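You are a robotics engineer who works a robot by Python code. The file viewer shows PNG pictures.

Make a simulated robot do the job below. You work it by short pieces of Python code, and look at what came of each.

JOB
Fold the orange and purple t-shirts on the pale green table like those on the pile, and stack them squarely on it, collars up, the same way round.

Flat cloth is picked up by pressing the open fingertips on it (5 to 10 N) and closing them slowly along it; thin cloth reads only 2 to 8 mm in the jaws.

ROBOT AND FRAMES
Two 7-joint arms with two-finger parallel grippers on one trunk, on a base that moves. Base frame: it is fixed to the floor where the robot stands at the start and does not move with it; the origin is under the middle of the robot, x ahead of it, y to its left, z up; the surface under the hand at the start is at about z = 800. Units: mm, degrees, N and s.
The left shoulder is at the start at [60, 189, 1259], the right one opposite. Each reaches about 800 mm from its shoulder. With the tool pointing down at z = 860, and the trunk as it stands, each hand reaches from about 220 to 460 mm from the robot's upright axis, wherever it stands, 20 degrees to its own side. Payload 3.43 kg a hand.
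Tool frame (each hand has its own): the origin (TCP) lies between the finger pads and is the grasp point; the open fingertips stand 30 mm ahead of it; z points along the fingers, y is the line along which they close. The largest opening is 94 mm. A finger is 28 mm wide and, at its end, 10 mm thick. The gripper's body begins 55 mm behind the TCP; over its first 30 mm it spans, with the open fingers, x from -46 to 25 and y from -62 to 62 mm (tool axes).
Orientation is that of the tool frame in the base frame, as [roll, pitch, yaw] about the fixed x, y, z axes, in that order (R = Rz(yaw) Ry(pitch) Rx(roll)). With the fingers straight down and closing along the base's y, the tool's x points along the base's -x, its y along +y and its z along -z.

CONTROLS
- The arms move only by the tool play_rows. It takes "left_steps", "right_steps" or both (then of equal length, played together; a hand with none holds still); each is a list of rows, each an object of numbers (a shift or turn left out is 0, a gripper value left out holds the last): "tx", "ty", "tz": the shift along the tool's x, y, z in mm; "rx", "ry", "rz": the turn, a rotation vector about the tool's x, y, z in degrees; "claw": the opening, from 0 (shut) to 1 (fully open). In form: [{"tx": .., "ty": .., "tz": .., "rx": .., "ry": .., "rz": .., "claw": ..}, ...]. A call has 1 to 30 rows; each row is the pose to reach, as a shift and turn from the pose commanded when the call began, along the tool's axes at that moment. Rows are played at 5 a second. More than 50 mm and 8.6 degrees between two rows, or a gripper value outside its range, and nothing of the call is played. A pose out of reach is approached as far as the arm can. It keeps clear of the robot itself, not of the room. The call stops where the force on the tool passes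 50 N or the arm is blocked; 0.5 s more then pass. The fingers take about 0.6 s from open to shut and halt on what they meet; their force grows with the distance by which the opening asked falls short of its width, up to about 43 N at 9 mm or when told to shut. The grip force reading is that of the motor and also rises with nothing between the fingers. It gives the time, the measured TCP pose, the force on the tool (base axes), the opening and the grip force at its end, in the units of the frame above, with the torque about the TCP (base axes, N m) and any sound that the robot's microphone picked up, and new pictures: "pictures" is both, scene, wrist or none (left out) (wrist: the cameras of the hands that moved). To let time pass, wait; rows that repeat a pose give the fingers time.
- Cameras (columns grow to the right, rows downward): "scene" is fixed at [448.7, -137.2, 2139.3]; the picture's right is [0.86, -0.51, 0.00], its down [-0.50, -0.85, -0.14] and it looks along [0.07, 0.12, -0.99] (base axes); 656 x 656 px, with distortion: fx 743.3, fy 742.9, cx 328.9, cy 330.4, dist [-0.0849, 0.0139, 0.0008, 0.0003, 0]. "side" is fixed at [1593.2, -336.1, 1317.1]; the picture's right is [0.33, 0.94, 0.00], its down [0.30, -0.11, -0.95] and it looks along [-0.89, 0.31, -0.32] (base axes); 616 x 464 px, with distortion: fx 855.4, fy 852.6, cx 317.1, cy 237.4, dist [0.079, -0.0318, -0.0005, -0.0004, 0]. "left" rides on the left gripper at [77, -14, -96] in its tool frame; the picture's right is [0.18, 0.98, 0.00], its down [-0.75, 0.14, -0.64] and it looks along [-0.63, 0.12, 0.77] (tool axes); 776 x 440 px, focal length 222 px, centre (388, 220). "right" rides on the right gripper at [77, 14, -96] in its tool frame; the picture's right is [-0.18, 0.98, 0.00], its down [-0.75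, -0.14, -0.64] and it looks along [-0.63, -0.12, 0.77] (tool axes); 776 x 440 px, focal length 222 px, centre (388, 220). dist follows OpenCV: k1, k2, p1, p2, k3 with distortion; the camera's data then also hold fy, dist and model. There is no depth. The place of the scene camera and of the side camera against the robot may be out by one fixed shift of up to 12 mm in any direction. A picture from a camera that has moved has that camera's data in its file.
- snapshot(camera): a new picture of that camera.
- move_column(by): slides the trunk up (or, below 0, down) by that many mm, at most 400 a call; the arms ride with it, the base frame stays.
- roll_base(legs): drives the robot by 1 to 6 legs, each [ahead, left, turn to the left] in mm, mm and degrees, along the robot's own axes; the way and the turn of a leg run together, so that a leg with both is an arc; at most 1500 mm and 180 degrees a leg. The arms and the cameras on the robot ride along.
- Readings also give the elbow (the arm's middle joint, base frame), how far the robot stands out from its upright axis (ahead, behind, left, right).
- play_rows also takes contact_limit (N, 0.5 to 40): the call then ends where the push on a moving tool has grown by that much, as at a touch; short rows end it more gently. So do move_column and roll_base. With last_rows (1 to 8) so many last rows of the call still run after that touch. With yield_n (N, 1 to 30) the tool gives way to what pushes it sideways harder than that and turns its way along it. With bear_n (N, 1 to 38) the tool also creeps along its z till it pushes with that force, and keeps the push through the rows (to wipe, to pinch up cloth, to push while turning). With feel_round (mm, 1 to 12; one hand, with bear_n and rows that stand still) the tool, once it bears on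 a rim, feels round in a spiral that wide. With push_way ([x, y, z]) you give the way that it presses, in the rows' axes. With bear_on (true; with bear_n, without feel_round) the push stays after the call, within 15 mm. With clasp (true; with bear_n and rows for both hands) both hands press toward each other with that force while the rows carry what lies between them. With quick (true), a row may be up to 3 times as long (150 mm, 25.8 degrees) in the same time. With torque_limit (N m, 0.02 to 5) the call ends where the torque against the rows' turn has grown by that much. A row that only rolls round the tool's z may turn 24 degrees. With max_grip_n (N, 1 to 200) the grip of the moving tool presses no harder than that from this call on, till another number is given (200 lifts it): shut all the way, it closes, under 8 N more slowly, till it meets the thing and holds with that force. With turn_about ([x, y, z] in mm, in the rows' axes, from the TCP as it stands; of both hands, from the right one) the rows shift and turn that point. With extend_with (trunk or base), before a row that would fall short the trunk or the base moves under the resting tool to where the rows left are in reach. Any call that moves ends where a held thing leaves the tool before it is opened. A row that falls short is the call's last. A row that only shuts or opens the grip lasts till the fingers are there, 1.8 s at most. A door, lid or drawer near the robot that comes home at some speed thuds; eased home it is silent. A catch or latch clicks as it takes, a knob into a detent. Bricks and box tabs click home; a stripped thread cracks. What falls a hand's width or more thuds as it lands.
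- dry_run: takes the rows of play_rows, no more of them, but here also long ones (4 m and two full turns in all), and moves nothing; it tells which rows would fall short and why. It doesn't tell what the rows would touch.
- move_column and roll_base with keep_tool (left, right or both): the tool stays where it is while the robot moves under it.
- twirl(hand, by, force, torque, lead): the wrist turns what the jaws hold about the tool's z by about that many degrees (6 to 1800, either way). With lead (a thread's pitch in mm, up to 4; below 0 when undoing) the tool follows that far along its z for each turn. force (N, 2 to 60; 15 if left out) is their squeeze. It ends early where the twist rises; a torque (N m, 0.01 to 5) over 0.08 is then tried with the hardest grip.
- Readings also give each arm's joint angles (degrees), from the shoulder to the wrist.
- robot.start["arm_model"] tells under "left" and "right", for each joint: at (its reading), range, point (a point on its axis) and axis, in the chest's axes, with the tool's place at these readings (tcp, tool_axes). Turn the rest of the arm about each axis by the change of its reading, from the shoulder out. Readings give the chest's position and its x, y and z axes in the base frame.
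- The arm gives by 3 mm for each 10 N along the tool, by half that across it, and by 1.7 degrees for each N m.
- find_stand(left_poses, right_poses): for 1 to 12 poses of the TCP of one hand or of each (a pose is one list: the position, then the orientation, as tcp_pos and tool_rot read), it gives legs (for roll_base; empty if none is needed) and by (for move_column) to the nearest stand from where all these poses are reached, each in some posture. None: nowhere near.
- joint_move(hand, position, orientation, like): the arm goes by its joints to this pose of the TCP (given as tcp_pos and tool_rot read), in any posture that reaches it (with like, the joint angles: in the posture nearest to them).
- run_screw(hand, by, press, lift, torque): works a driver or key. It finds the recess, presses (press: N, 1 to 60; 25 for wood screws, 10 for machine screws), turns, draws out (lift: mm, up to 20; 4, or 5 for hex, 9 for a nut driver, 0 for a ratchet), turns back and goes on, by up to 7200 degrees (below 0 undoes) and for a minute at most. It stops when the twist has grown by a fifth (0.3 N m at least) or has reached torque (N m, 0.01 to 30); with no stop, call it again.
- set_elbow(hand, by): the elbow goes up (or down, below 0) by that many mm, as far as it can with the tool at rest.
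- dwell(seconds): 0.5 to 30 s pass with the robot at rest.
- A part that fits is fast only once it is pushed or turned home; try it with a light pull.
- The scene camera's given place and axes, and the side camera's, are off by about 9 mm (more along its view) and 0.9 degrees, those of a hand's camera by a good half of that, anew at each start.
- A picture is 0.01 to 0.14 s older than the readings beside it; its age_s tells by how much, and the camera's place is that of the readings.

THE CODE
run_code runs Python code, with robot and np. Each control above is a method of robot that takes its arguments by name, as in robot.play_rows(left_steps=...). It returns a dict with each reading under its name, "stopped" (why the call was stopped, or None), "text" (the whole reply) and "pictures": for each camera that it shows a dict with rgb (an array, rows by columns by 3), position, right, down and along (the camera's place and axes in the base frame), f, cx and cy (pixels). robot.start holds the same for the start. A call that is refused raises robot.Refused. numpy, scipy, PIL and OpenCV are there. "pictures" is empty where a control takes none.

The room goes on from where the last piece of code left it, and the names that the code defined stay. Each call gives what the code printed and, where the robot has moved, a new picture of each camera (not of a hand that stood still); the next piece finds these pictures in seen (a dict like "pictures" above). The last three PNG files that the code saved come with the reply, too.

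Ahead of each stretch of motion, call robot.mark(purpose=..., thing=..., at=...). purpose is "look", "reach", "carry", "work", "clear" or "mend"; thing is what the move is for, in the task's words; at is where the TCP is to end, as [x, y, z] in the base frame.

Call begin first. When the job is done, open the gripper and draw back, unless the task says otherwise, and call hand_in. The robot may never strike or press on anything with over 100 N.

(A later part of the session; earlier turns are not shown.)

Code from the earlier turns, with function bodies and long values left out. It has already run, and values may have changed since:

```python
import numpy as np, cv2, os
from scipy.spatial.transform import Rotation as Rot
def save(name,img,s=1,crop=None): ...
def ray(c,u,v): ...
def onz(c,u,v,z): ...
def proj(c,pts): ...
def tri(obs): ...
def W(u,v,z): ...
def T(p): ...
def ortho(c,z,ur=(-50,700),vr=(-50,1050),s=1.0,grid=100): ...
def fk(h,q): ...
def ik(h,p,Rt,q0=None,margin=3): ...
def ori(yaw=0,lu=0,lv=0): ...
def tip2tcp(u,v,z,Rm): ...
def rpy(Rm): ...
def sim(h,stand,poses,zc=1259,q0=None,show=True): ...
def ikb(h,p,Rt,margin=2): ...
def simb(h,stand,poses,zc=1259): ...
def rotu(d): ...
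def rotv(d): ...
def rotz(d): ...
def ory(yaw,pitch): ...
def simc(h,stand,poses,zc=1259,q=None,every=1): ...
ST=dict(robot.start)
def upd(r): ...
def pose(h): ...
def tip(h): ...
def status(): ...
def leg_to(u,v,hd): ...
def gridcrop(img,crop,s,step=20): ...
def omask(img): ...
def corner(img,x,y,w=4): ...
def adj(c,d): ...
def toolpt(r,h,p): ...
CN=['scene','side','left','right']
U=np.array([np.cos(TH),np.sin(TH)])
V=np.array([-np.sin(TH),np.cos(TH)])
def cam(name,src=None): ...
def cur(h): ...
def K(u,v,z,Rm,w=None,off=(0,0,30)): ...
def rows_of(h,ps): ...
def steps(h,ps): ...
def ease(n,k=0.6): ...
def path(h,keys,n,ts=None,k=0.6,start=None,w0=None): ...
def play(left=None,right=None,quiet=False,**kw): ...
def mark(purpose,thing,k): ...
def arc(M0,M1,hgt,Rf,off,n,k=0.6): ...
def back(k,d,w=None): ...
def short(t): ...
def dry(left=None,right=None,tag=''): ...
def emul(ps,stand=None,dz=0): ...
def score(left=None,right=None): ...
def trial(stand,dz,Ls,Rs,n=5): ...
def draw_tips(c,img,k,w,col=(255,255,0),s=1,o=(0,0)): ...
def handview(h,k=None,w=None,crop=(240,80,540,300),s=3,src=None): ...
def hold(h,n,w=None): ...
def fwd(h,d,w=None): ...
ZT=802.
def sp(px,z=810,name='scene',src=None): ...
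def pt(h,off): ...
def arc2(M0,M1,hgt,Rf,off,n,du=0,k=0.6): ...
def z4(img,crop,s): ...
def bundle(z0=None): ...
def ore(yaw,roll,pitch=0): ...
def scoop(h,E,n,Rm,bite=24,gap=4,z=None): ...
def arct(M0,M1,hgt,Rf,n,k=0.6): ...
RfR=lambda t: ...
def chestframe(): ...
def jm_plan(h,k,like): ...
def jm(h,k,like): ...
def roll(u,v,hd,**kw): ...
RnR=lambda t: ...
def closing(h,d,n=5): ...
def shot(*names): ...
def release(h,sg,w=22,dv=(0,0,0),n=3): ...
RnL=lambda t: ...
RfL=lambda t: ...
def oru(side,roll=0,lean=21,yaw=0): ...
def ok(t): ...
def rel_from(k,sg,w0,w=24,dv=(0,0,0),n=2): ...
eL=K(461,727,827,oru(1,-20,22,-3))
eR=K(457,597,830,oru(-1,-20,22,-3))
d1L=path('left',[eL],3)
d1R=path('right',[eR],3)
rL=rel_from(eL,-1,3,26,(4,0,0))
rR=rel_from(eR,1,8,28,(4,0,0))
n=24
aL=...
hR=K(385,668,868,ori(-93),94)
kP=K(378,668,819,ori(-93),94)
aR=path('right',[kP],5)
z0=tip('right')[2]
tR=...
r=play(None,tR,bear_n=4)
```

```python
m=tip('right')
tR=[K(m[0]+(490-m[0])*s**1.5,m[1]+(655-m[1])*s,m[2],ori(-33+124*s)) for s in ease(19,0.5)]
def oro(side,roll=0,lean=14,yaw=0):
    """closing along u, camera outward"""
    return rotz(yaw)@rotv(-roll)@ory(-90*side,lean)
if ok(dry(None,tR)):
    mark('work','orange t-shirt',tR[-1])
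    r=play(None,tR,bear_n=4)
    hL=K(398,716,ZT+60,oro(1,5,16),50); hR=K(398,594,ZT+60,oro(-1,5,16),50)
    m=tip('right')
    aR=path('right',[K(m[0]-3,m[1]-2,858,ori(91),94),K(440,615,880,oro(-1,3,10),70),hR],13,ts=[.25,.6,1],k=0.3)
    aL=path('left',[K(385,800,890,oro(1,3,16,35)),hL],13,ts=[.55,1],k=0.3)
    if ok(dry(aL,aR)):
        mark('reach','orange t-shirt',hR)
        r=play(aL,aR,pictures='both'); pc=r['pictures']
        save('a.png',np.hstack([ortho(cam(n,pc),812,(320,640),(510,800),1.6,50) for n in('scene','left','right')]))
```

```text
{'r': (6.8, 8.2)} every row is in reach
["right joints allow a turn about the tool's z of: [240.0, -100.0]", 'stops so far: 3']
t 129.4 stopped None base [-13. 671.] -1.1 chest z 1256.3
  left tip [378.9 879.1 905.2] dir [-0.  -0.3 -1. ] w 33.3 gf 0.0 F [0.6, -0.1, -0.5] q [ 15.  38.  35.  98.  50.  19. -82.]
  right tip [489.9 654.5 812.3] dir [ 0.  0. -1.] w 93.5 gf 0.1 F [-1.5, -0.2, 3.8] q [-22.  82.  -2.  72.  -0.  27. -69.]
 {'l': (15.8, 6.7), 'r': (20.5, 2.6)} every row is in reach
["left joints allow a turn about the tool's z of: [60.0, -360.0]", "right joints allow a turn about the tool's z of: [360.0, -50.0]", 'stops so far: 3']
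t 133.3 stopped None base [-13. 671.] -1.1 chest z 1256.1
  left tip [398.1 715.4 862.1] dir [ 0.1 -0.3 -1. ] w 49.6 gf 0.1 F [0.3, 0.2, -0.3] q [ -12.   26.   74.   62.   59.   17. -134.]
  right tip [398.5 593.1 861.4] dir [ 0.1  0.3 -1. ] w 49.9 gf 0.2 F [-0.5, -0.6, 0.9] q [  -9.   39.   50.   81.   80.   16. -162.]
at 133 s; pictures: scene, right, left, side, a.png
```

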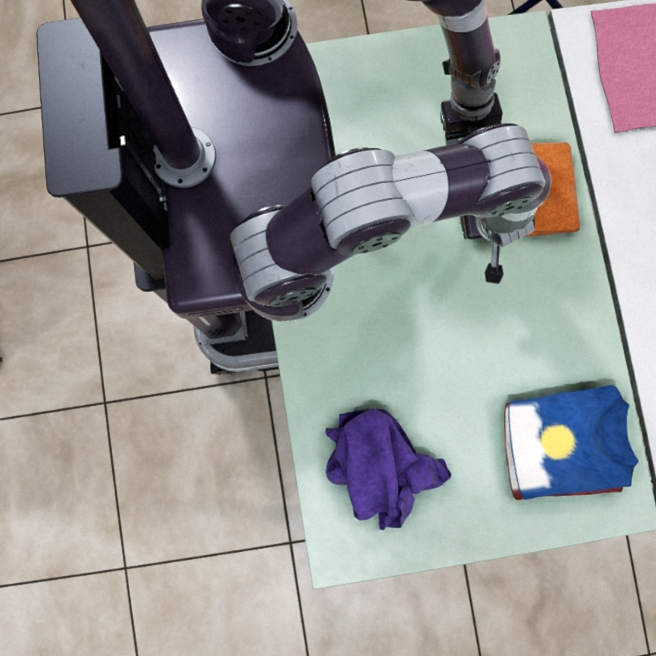

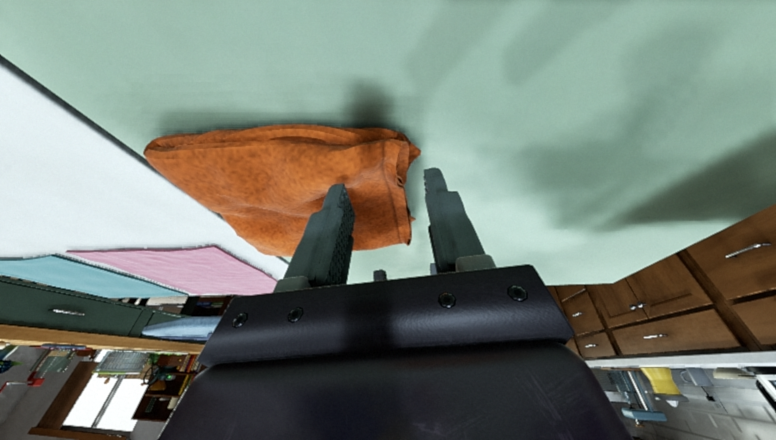

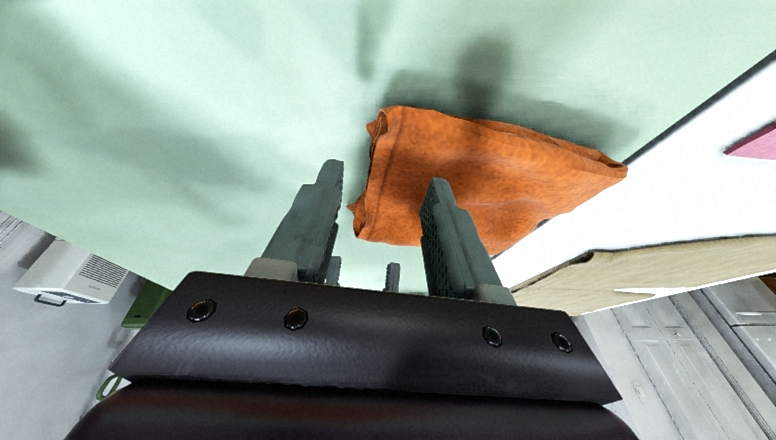

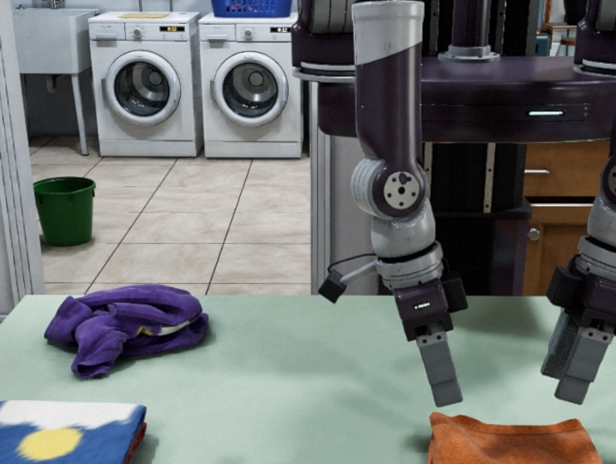

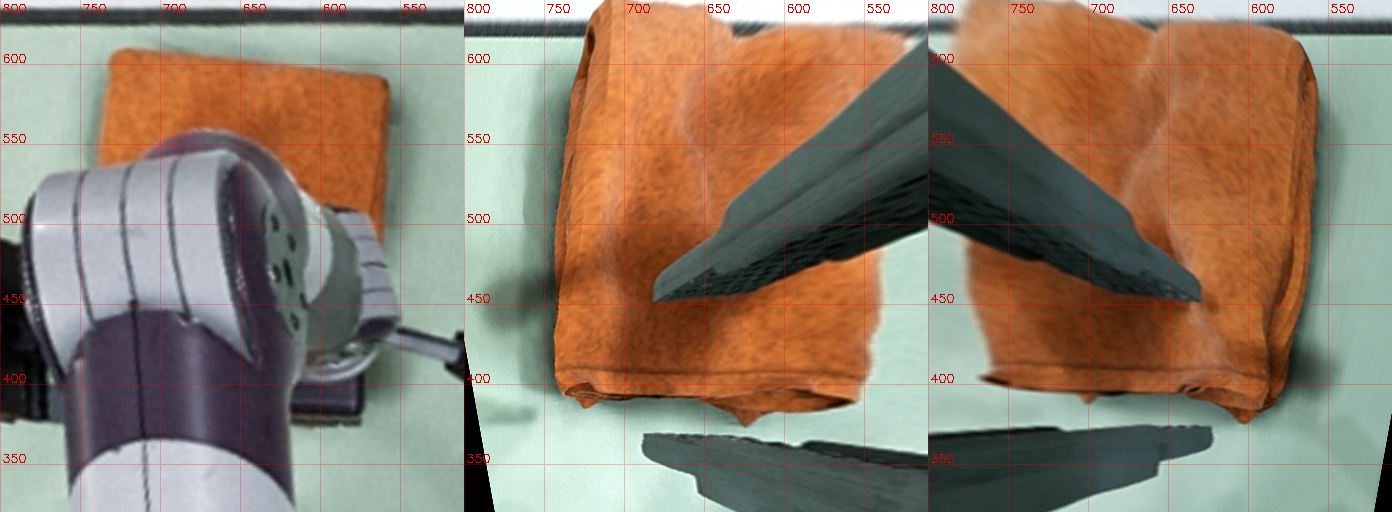

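```python
Lc,Rc_=cam('left'),cam('right')
for n,a,b in [('tipL',(366,125),(415,217)),('tipR',(347,207),(421,152)),('hemL',(384,108),(410,243)),('hemR',(357,236),(401,141))]:
    x,e=tri([(Lc,*a),(Rc_,*b)]); print(n,T(x),e)
save('a.png',np.hstack([gridcrop(seen['left']['rgb'],(330,90,470,260),4),gridcrop(seen['right']['rgb'],(320,100,460,270),4)]))
b=ST['robot x, y, heading']
def to_robot(x): 
    th=np.radians(b[2]); d=x[:2]-np.array(b[:2]); return np.array([d[0]*np.cos(th)+d[1]*np.sin(th),-d[0]*np.sin(th)+d[1]*np.cos(th),x[2]])
# column: front corners of its foot, seen earlier by both hand cameras
print([to_robot(onz(cam('side'),*p,z)).round() for p,z in(((385,210),950),((527,210),950))])
for stand in [(-13,330,0),(25,330,0),(25,330,-8)]:
    print(stand)
    simb('left',stand,[(400,235,1030,oro(1,0,16)),(565,235,860,oro(1,-10,16))]); simb('right',stand,[(400,120,1030,oro(-1,0,16)),(565,120,860,oro(-1,-10,16))])
```

```text
tipL [387.3 716.4 799.1] [1.5, 1.5]
tipR [374.6 611.  803.3] [0.2, 0.2]
hemL [396.7 744.5 820.9] [1.8, 1.8]
hemR [388.5 581.5 824.4] [0.4, 0.4]
[array([  45., -120.,  950.]), array([ 42.,  85., 950.])]
(-13, 330, 0)
l (400, 235, 1030) [-32.  34.  18.  93.  29.  29. -83.] 0.0 0.0 elb [ 246.  394. 1460.] wr [ 400.  300. 1256.]
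l (565, 235, 860) [ -21.  107.  -12.   20. -160.  -66.  105.] 18.2 3.9 elb [ 332.  406. 1167.] wr [ 575.  310. 1088.]
r (400, 120, 1030) [  14.   25.   25.  103.   28.   35. -128.] 0.0 0.0 elb [ 249.   91. 1480.] wr [ 400.   55. 1256.]
r (565, 120, 860) [   9.   99.  -12.   39. -162.  -67.   73.] 3.4 2.6 elb [ 359.   89. 1210.] wr [ 596.   49. 1082.]
(25, 330, 0)
l (400, 235, 1030) [-35.  29.  22. 100.  34.  24. -86.] 0.0 0.0 elb [ 264.  393. 1473.] wr [ 400.  300. 1256.]
l (565, 235, 860) [ -23.  102.  -10.   28. -159.  -64.  104.] 0.1 0.0 elb [ 372.  397. 1187.] wr [ 604.  300. 1083.]
r (400, 120, 1030) [  15.   18.   30.  109.   31.   31. -133.] 0.0 0.0 elb [ 267.   91. 1491.] wr [ 400.   55. 1256.]
r (565, 120, 860) [  10.   89.  -11.   61. -162.  -55.   70.] 0.6 0.6 elb [ 400.   88. 1262.] wr [ 602.   54. 1082.]
(25, 330, -8)
l (400, 235, 1030) [-28.  11.  49.  88.  31.  26. -81.] 0.0 0.0 elb [ 258.  401. 1466.] wr [ 400.  300. 1256.]
l (565, 235, 860) [-15.  84.   4.  45.  24.  52. -82.] 0.0 0.0 elb [ 402.  385. 1244.] wr [ 604.  300. 1083.]
r (400, 120, 1030) [   5.   23.   26.  105.   29.   33. -129.] 0.0 0.0 elb [ 255.   89. 1484.] wr [ 400.   55. 1256.]
r (565, 120, 860) [   1.   95.  -12.   47. -162.  -63.   73.] 2.0 1.8 elb [ 373.   86. 1230.] wr [ 599.   51. 1082.]
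at 133 s; pictures: a.png
```

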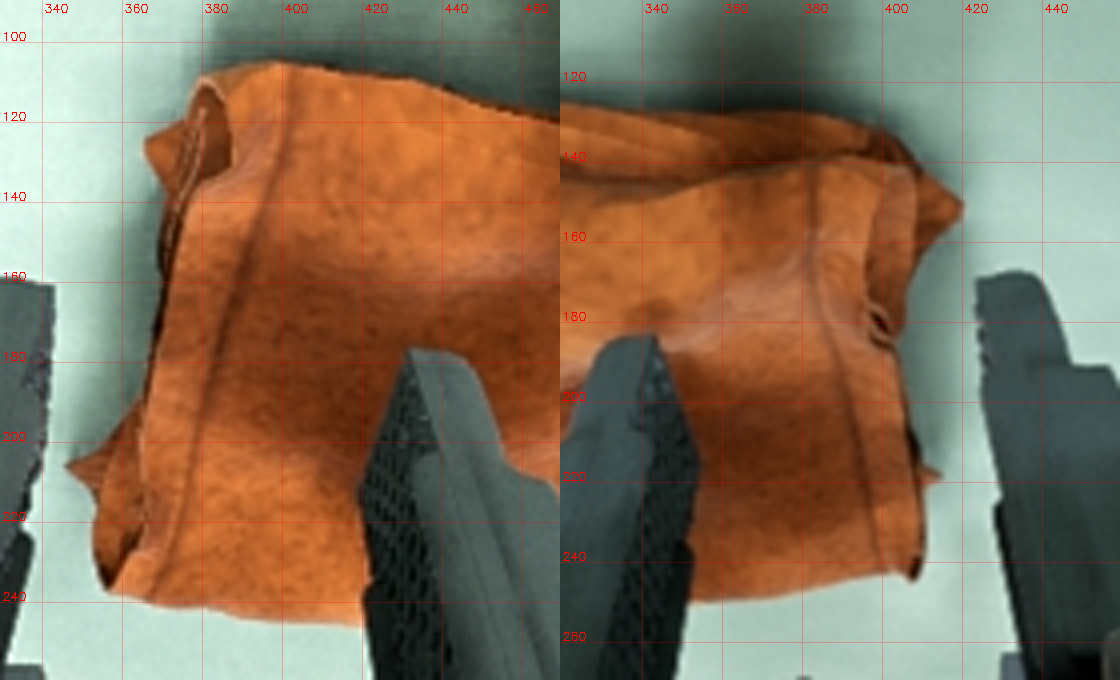

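```python
n_=(0.996,-0.087)
gL,dL=scoop('left',(387,723),n_,oro(1,5,8,-5),bite=45,z=803.5); gR,dR=scoop('right',(375,606),n_,oro(-1,5,8,-5),bite=50,z=807)
aL=path('left',[back(gL,30),back(gL,4)],7); aR=path('right',[back(gR,30),back(gR,4)],7)
lL=path('left',[K(455,717,900,oro(1,4,10,-3)),K(470,714,1045,oro(1,0,11,0))],12,start=gL); lR=path('right',[K(449,600,902,oro(-1,4,10,-3)),K(470,597,1047,oro(-1,0,11,0))],12,start=gR)
if ok(dry(aL+lL,aR+lR)):
    mark('reach','orange t-shirt',gL)
    r=play(aL,aR,quiet=True)
    if not r['stopped']: r=play(hold('left',6),hold('right',6),bear_n=6.5)
    else: status()
```

```text
{'l': (26.7, 2.5), 'r': (26.9, 2.6)} every row is in reach
["left joints allow a turn about the tool's z of: [80.0, -360.0]", "right joints allow a turn about the tool's z of: [360.0, -80.0]", 'stops so far: 3']
["left joints allow a turn about the tool's z of: [80.0, -360.0]", "right joints allow a turn about the tool's z of: [360.0, -80.0]", 'stops so far: 3']
t 137.1 stopped None base [-13. 671.] -1.1 chest z 1254.4
  left tip [407.3 720.5 803.7] dir [ 0.1 -0.1 -1. ] w 49.5 gf 0.1 F [0.5, 1.0, 5.0] q [ -16.   45.   60.   61.   46.    9. -124.]
  right tip [398.6 603.2 807.7] dir [ 0.1  0.1 -1. ] w 52.9 gf 0.1 F [-1.1, -1.1, 5.2] q [ -16.   47.   52.   72.   78.    6. -148.]
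at 137 s; pictures: scene, right, left, side
```

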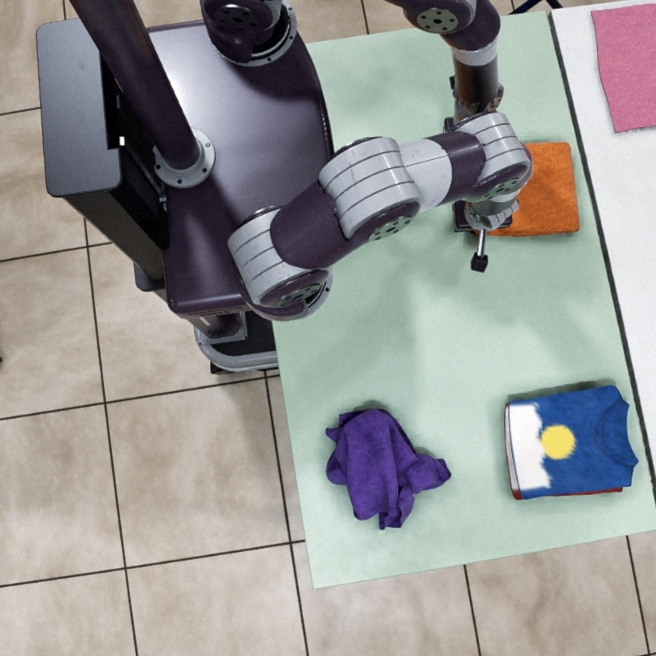

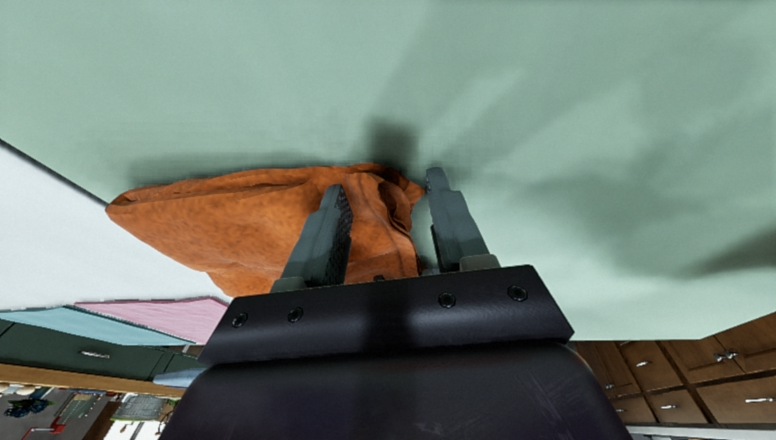

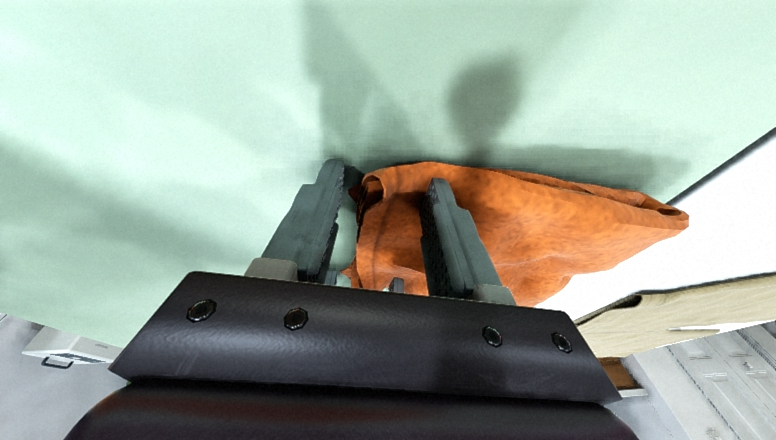

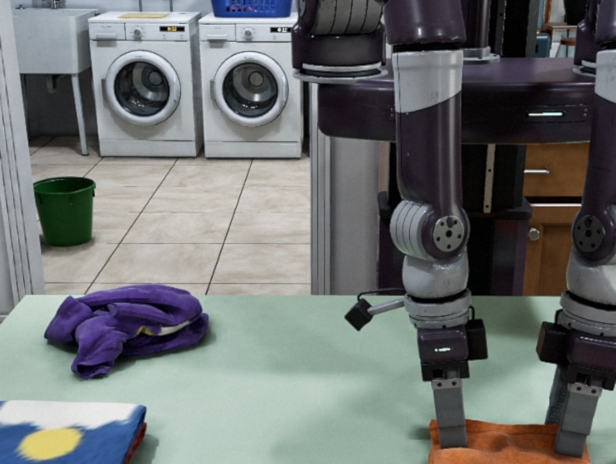

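```python
def closing2(h,n_dir,w0,wend=7,droll=0,step=8):
    """close with the inner finger staying put; the last order goes from about 16 mm straight to shut"""
    p,Rm=cur(h); nn=np.r_[n_dir[0]*U+n_dir[1]*V,0]; nn/=np.linalg.norm(nn); ax=np.cross([0,0,-1.],nn)
    k=max(1,int(round((w0-16)/step))); ws=list(np.linspace(w0,16,k+1)[1:])+[0]; out=[]; tp=p+30*Rm[:,2]
    for w in ws:
        we=max(w,wend); s=(w0-we)/(w0-wend); R2=Rot.from_rotvec(ax*np.radians(droll*s)).as_matrix()@Rm
        out.append((tp+nn*(w0-we)/2-30*R2[:,2],R2,w))
    return out
mark('work','orange t-shirt',pose('left'))
r=play(hold('left',1,49)+closing2('left',n_,49,7,3),hold('right',1,54)+closing2('right',n_,54,7,3),bear_n=6)
r=play(None,None) if False else r
print(r['left_width'],r['right_width'])
```

```text
Traceback (most recent call last):
  File "code56", line 11, in <module>
    r=play(hold('left',1,49)+closing2('left',n_,49,7,3),hold('right',1,54)+closing2('right',n_,54,7,3),bear_n=6)
  File "code12", line 47, in play
    r=upd(robot.play_rows(**{h+'_steps':rows_of(h,ps) for h,ps in hs.items()},**kw))
          ~~~~~~~~~~~~~~~^^^^^^^^^^^^^^^^^^^^^^^^^^^^^^^^^^^^^^^^^^^^^^^^^^^^^^^^^^
Refused: give rows for one hand, or as many for the one as for the other
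at 137 s; pictures: none, as the robot has not moved
```

```python
r=play(hold('left',1,49)+closing2('left',n_,49,7,3,33/4),hold('right',1,54)+closing2('right',n_,54,7,3,38/4),bear_n=6,pictures='wrist')
pc=r['pictures']; save('a.png',np.hstack([z4(pc[h]['rgb'],(290,120,490,260),3) for h in('left','right')]))
if min(r['left_width'],r['right_width'])>4 and min(r['left_finger_force'],r['right_finger_force'])>5:
    a,b_=tip('left'),tip('right')
    lL=path('left',[K(a[0]+22,a[1]-1,880,oro(1,5,9,-4)),K(470,717,1045,oro(1,0,10,0))],13); lR=path('right',[K(b_[0]+24,b_[1]-1,883,oro(-1,5,9,-4)),K(470,600,1048,oro(-1,0,10,0))],13)
    mark('carry','orange t-shirt',lL[-1])
    r=play(lL,lR)
```

```text
["left joints allow a turn about the tool's z of: [70.0, -360.0]", "right joints allow a turn about the tool's z of: [360.0, -80.0]", 'stops so far: 3']
t 139.7 stopped None base [-13. 671.] -1.1 chest z 1254.3
  left tip [427.6 719.  805.3] dir [ 0.1 -0.1 -1. ] w 7.3 gf 8.9 F [-1.3, 0.5, 5.5] q [ -16.   46.   60.   58.   46.    9. -124.]
  right tip [420.8 601.2 809.4] dir [ 0.1  0.1 -1. ] w 6.3 gf 9.1 F [-2.1, 0.3, 6.4] q [ -16.   48.   52.   69.   77.    5. -148.]
["left joints allow a turn about the tool's z of: [80.0, -260.0]", "right joints allow a turn about the tool's z of: [260.0, -80.0]", 'stops so far: 3']
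t 143.1 stopped None base [-13. 671.] -1.1 chest z 1254.4
  left tip [ 469.5  716.6 1042.4] dir [-0.  -0.2 -1. ] w 7.0 gf 7.7 F [0.2, 0.3, -0.6] q [-12.  28.  28.  83.  15.  40. -88.]
  right tip [ 469.4  599.9 1046.8] dir [ 0.   0.2 -1. ] w 6.1 gf 9.2 F [0.0, 0.2, 0.2] q [-12.  44.  -6. 104.  16.  37. -92.]
at 143 s; pictures: scene, right, left, side, a.png
```

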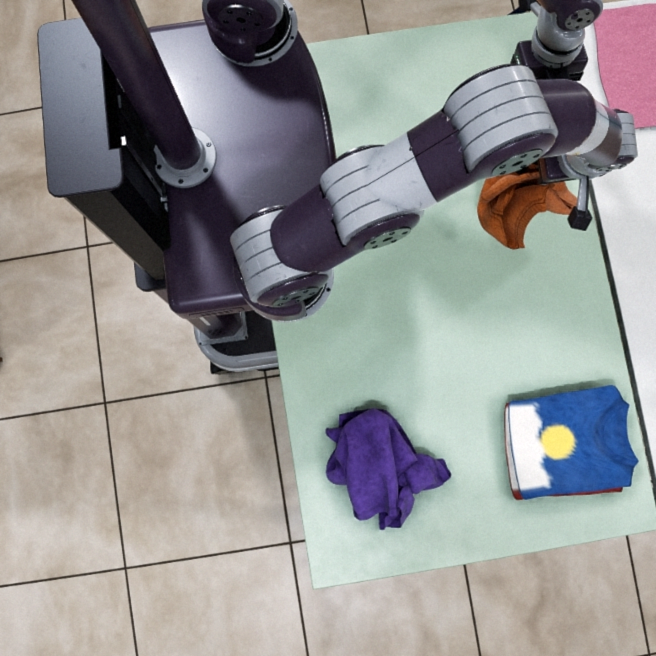

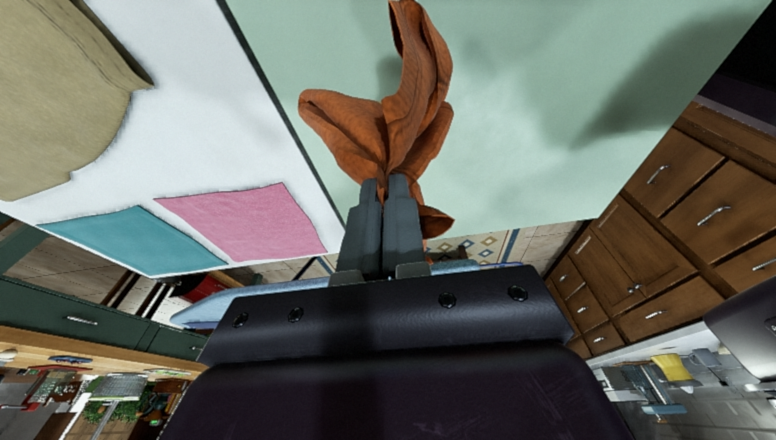

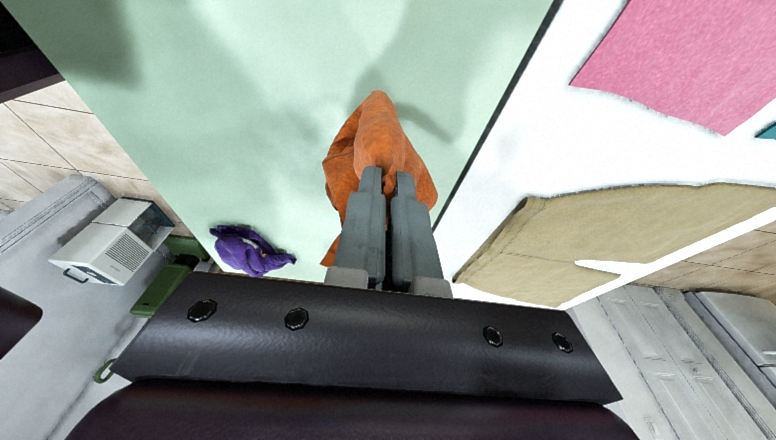

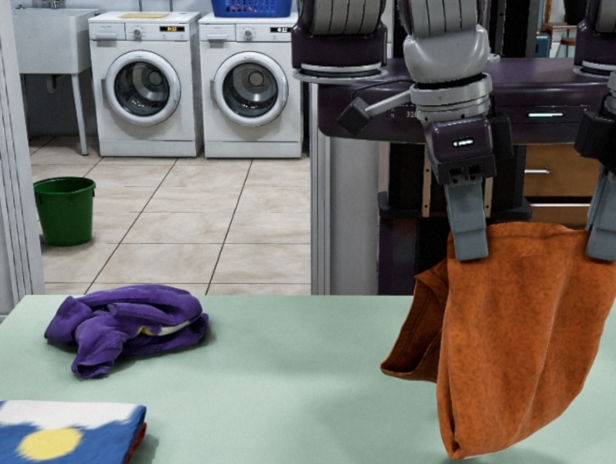

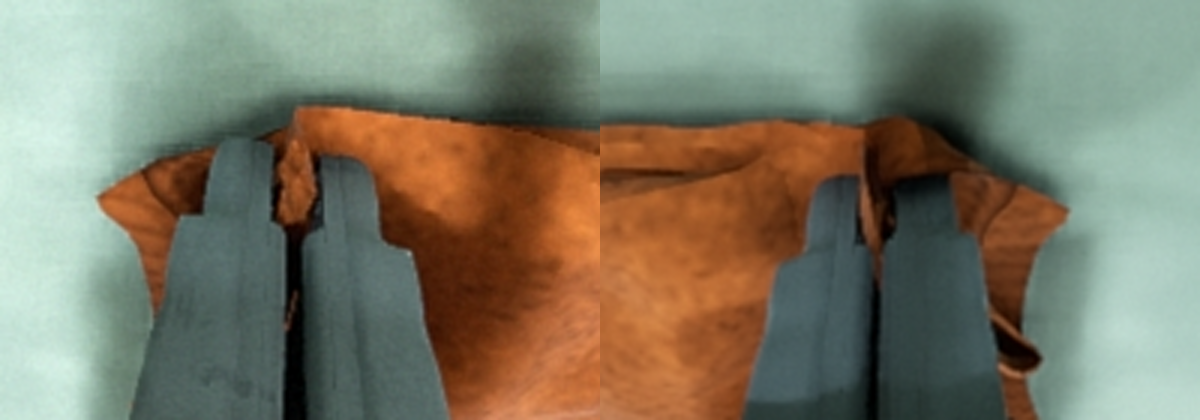

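```python
def br(im,g=0.75): return (255*(im/255.)**g).astype('u1')
save('a.png',np.hstack([br(z4(seen['scene']['rgb'],(465,140,605,260),5)),br(z4(seen['right']['rgb'],(280,0,480,250),2.4)),br(z4(seen['left']['rgb'],(300,80,460,280),3))]))
save('b.png',br(z4(seen['side']['rgb'],(366,204,616,464),3)))
```

```text
at 143 s; pictures: a.png, b.png
```

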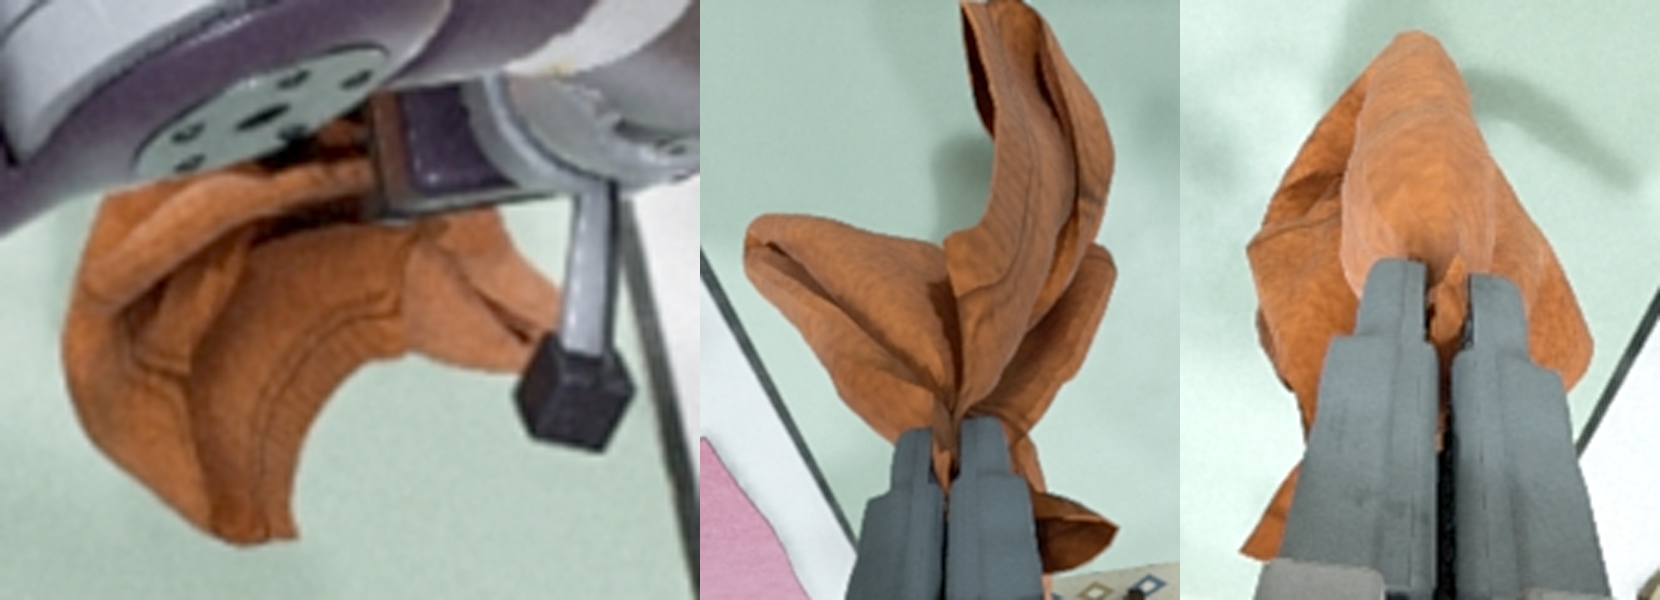

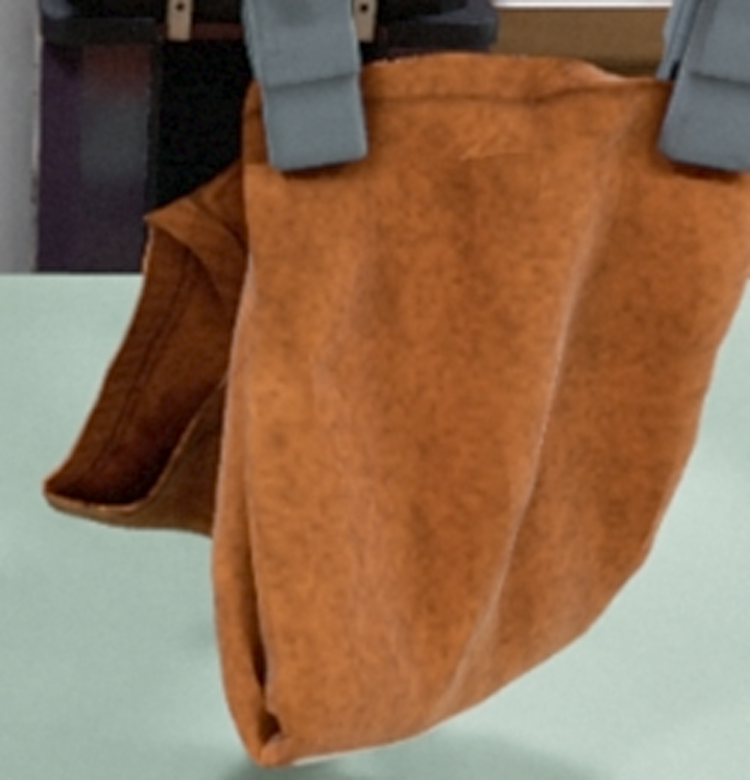

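```python
Sc,Sdc,Lc,Rc_=[cam(n) for n in CN]
for n,o in dict(heldtip=[(Rc_,383,99),(Sdc,416,276),(Sc,548,187)],freetip=[(Rc_,391,1),(Sdc,381,368),(Sc,524,247)],foldR=[(Rc_,300,96),(Sdc,455,458),(Sc,577,207)],othertip=[(Rc_,454,220),(Lc,321,264)],bulge=[(Rc_,451,106),(Lc,323,163)]).items():
    x,e=tri(o); print(n,T(x).round(),e)
print(T(onz(Lc,377,91,900)),T(onz(Lc,377,91,880)))
```

```text
heldtip [ 467.  561. 1025.] [11.6, 12.7, 23.8]
freetip [450. 520. 914.] [1.4, 0.9, 0.5]
foldR [566. 579. 888.] [1.1, 2.0, 2.7]
othertip [ 429.  627. 1056.] [1.0, 1.0]
bulge [398. 618. 901.] [1.3, 1.3]
[456.2 720.9 900. ] [455.9 713.7 880. ]
at 143 s; pictures: none, as the robot has not moved
```

```python
stand=(-150,590,-1)
vL,vR=640,523
def both(u,z,roll_,lean=10,dv=0,yaw=0): return K(u,vL+dv,z,oro(1,roll_,lean,yaw)),K(u,vR+dv,z+3,oro(-1,roll_,lean,yaw))
ks=[both(200,1005,-12),both(170,955,-12),both(250,905,-6),both(360,862,0),both(435,822,6)]
tsx=[.25,.38,.58,.82,1]
eL=path('left',emul([k[0] for k in ks],stand),26,ts=tsx,k=0.3); eR=path('right',emul([k[1] for k in ks],stand),26,ts=tsx,k=0.3)
if ok(dry(eL,eR)):
    mark('mend','orange t-shirt',ks[-1][0])
    r=roll(*stand); status()
    eL=path('left',[k[0] for k in ks],26,ts=tsx,k=0.3); eR=path('right',[k[1] for k in ks],26,ts=tsx,k=0.3)
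    if not r['stopped'] and ok(dry(eL,eR)):
        r=play(eL,eR,pictures='both'); pc=r['pictures']
        save('a.png',np.hstack([ortho(cam(n,pc),815,(150,520),(380,740),1.4,50) for n in('scene','left','right')]))
```

```text
{'l': (24.8, 1.9), 'r': (24.8, 1.9)} every row is in reach
t 148.8 stopped None base [-147.  589.] -1.4 chest z 1254.4
  left tip [ 333.9  633.  1043.3] dir [-0.  -0.2 -1. ] w 7.0 gf 7.6 F [0.4, 0.3, -0.3] q [-13.  28.  28.  83.  15.  40. -88.]
  right tip [ 333.9  516.8 1047.2] dir [ 0.   0.2 -1. ] w 6.1 gf 8.8 F [-0.1, 0.1, 0.3] q [-12.  45.  -6. 104.  17.  37. -92.]
 {'l': (24.8, 1.9), 'r': (24.8, 1.9)} every row is in reach
["left joints allow a turn about the tool's z of: [80.0, -260.0]", "right joints allow a turn about the tool's z of: [260.0, -70.0]", 'stops so far: 3']
t 155.1 stopped None base [-147.  589.] -1.4 chest z 1254.4
  left tip [436.4 640.6 821.4] dir [ 0.1 -0.2 -1. ] w 6.9 gf 7.5 F [0.1, 0.2, -0.1] q [-10.  75.  22.  44.  17.  32. -93.]
  right tip [436.  523.3 825. ] dir [ 0.1  0.2 -1. ] w 6.0 gf 8.1 F [-0.4, -0.3, 1.0] q [-11.  85.  -3.  61.  18.  30. -96.]
at 156 s; pictures: scene, right, left, side, a.png
```

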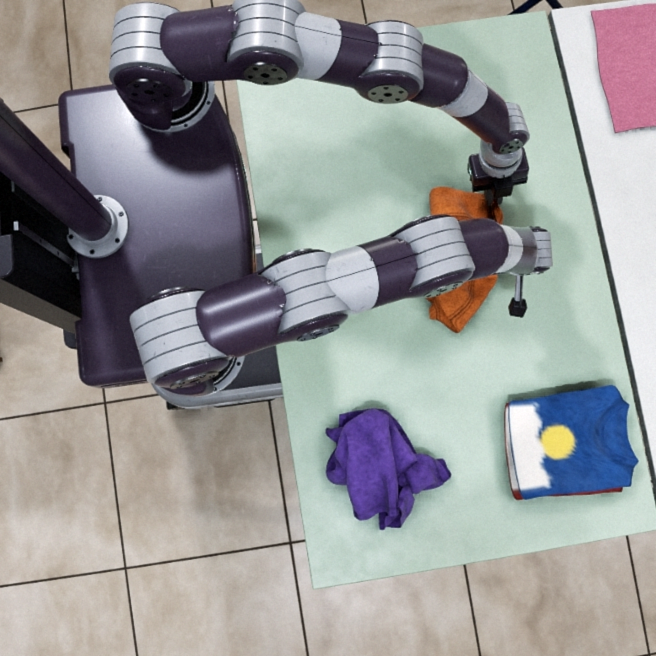

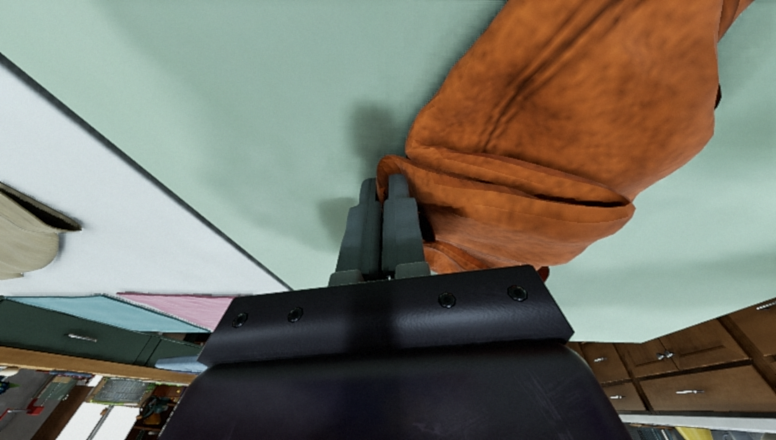

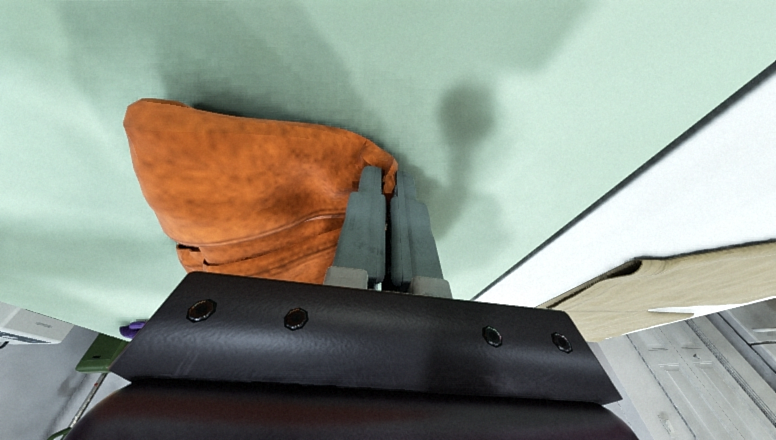

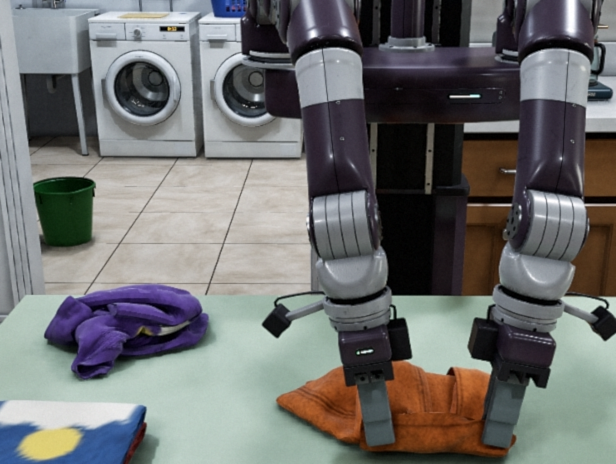

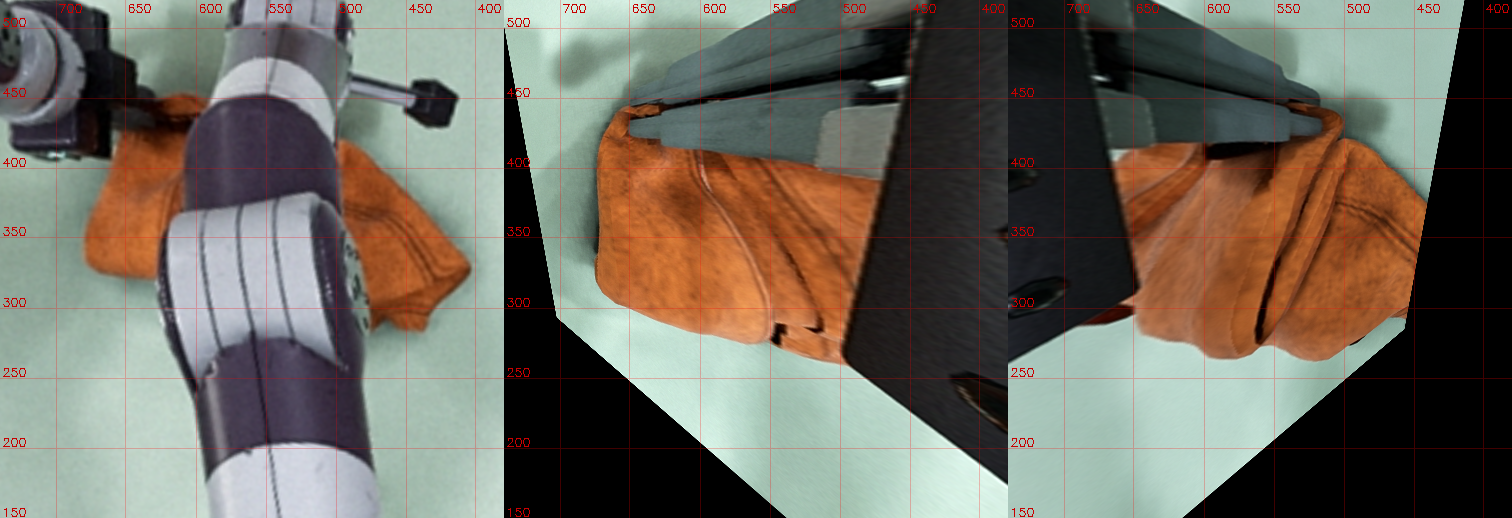

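```python
rL=rel_from(cur('left'),1,7,28,(3,0,0)); rR=rel_from(cur('right'),-1,6,28,(3,0,0))
aL=rL+path('left',[K(455,648,865,oro(1,8,10,6),34),K(400,760,940,oro(1,5,0,40))],14,ts=[.25,1],start=rL[-1],w0=28,k=0.3)
aR=rR+path('right',[K(455,518,868,oro(-1,8,10,-10),34),K(420,440,950,ori(5,5))],14,ts=[.25,1],start=rR[-1],w0=28,k=0.3)
if ok(dry(aL,aR)):
    mark('mend','orange t-shirt',aR[-1])
    r=play(aL,aR,pictures='both'); pc=r['pictures']
    save('a.png',np.hstack([ortho(cam(n,pc),815,(220,520),(380,720),2,50) for n in('scene','right')]))
    save('b.png',br(z4(pc['side']['rgb'],(266,344,546,464),4)))
```

```text
{'l': (17.1, 4.0), 'r': (14.6, 8.3)} every row is in reach
["left joints allow a turn about the tool's z of: [130.0, -210.0]", "right joints allow a turn about the tool's z of: [170.0, -170.0]", 'stops so far: 3']
t 162.8 stopped None base [-147.  589.] -1.4 chest z 1254.4
  left tip [401.3 761.5 939.4] dir [ 0.1  0.1 -1. ] w 33.9 gf 0.1 F [0.0, 0.0, -0.5] q [ -2.  47.  28.  68.  -6.  33. -42.]
  right tip [421. 441. 950.] dir [ 0.1  0.  -1. ] w 33.9 gf 0.0 F [-0.4, -0.1, 0.2] q [-6. 62. -1. 80. -1. 33.  0.]
Traceback (most recent call last):
  File "code61", line 9, in <module>
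    save('b.png',br(z4(pc['side']['rgb'],(266,344,546,464),4)))
                       ~~^^^^^^^^
KeyError: 'side'
at 163 s; pictures: scene, right, left, side, a.png
```

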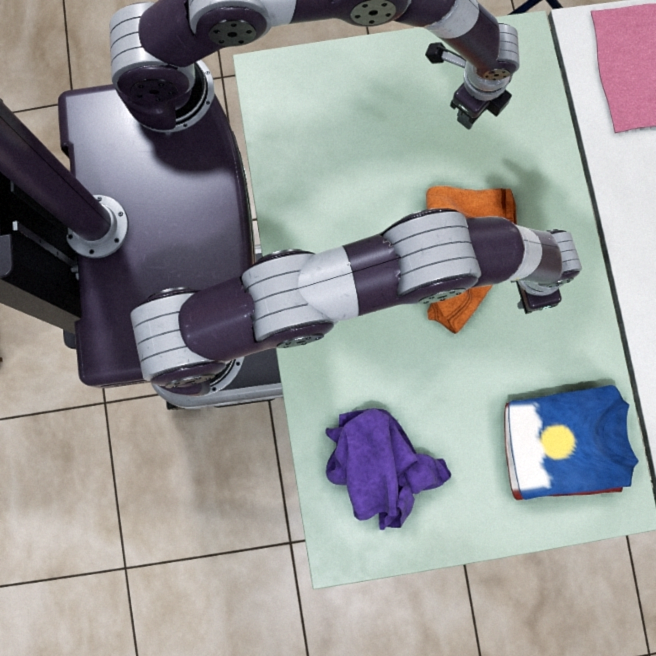

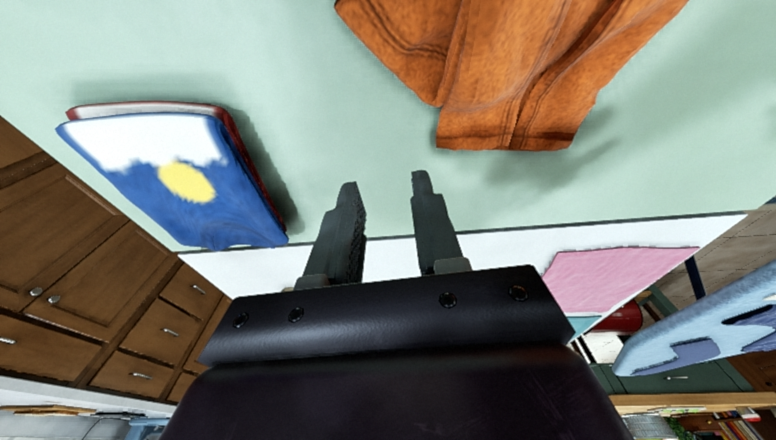

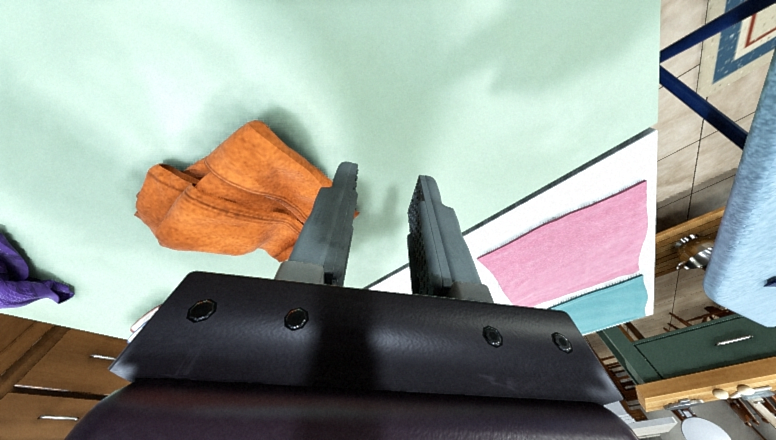

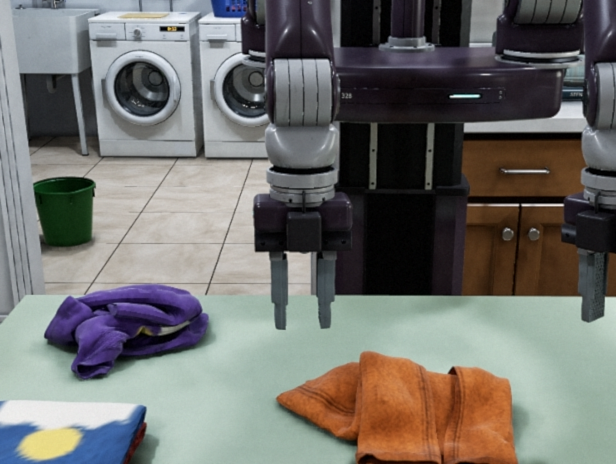

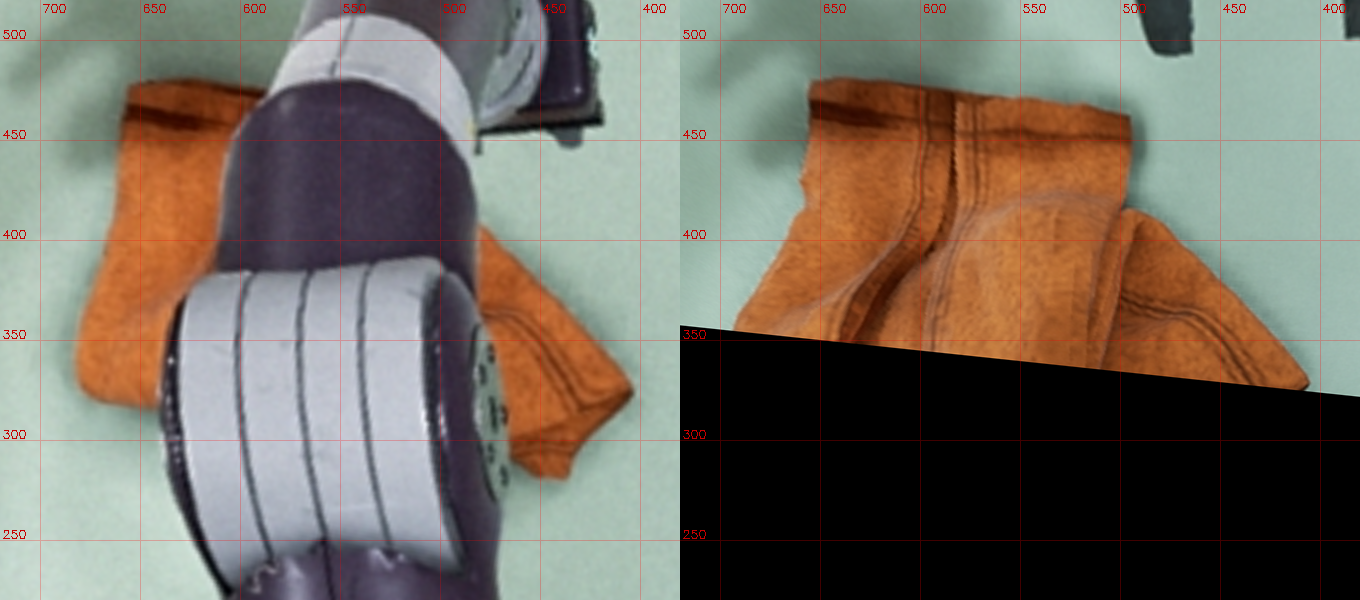

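```python
save('a.png',np.hstack([br(z4(seen['left']['rgb'],(120,110,340,270),4),1.1),br(z4(seen['side']['rgb'],(266,336,526,464),3)[:384].repeat(1,0))[np.minimum(np.arange(640),383)]]))
Sc,Sdc,Lc,Rc_=[cam(n) for n in CN]
for n,o in dict(foldL=[(Lc,255,122),(Sdc,510,382),(Sc,430,190)],shR=[(Rc_,334,6),(Sdc,277,401),(Sc,457,333),(Lc,160,245)],foldR=[(Lc,160,166),(Sdc,363,352)],tip=[(Lc,135,212),(Sc,430,317)]).items():
    x,e=tri(o); print(n,T(x).round(),e)
```

```text
foldL [323. 676. 829.] [3.2, 3.3, 4.9]
shR [327. 404. 809.] [1.2, 3.0, 2.2, 4.9]
foldR [266. 523. 819.] [22.2, 22.2]
tip [283. 442. 806.] [3.8, 3.8]
at 163 s; pictures: a.png
```

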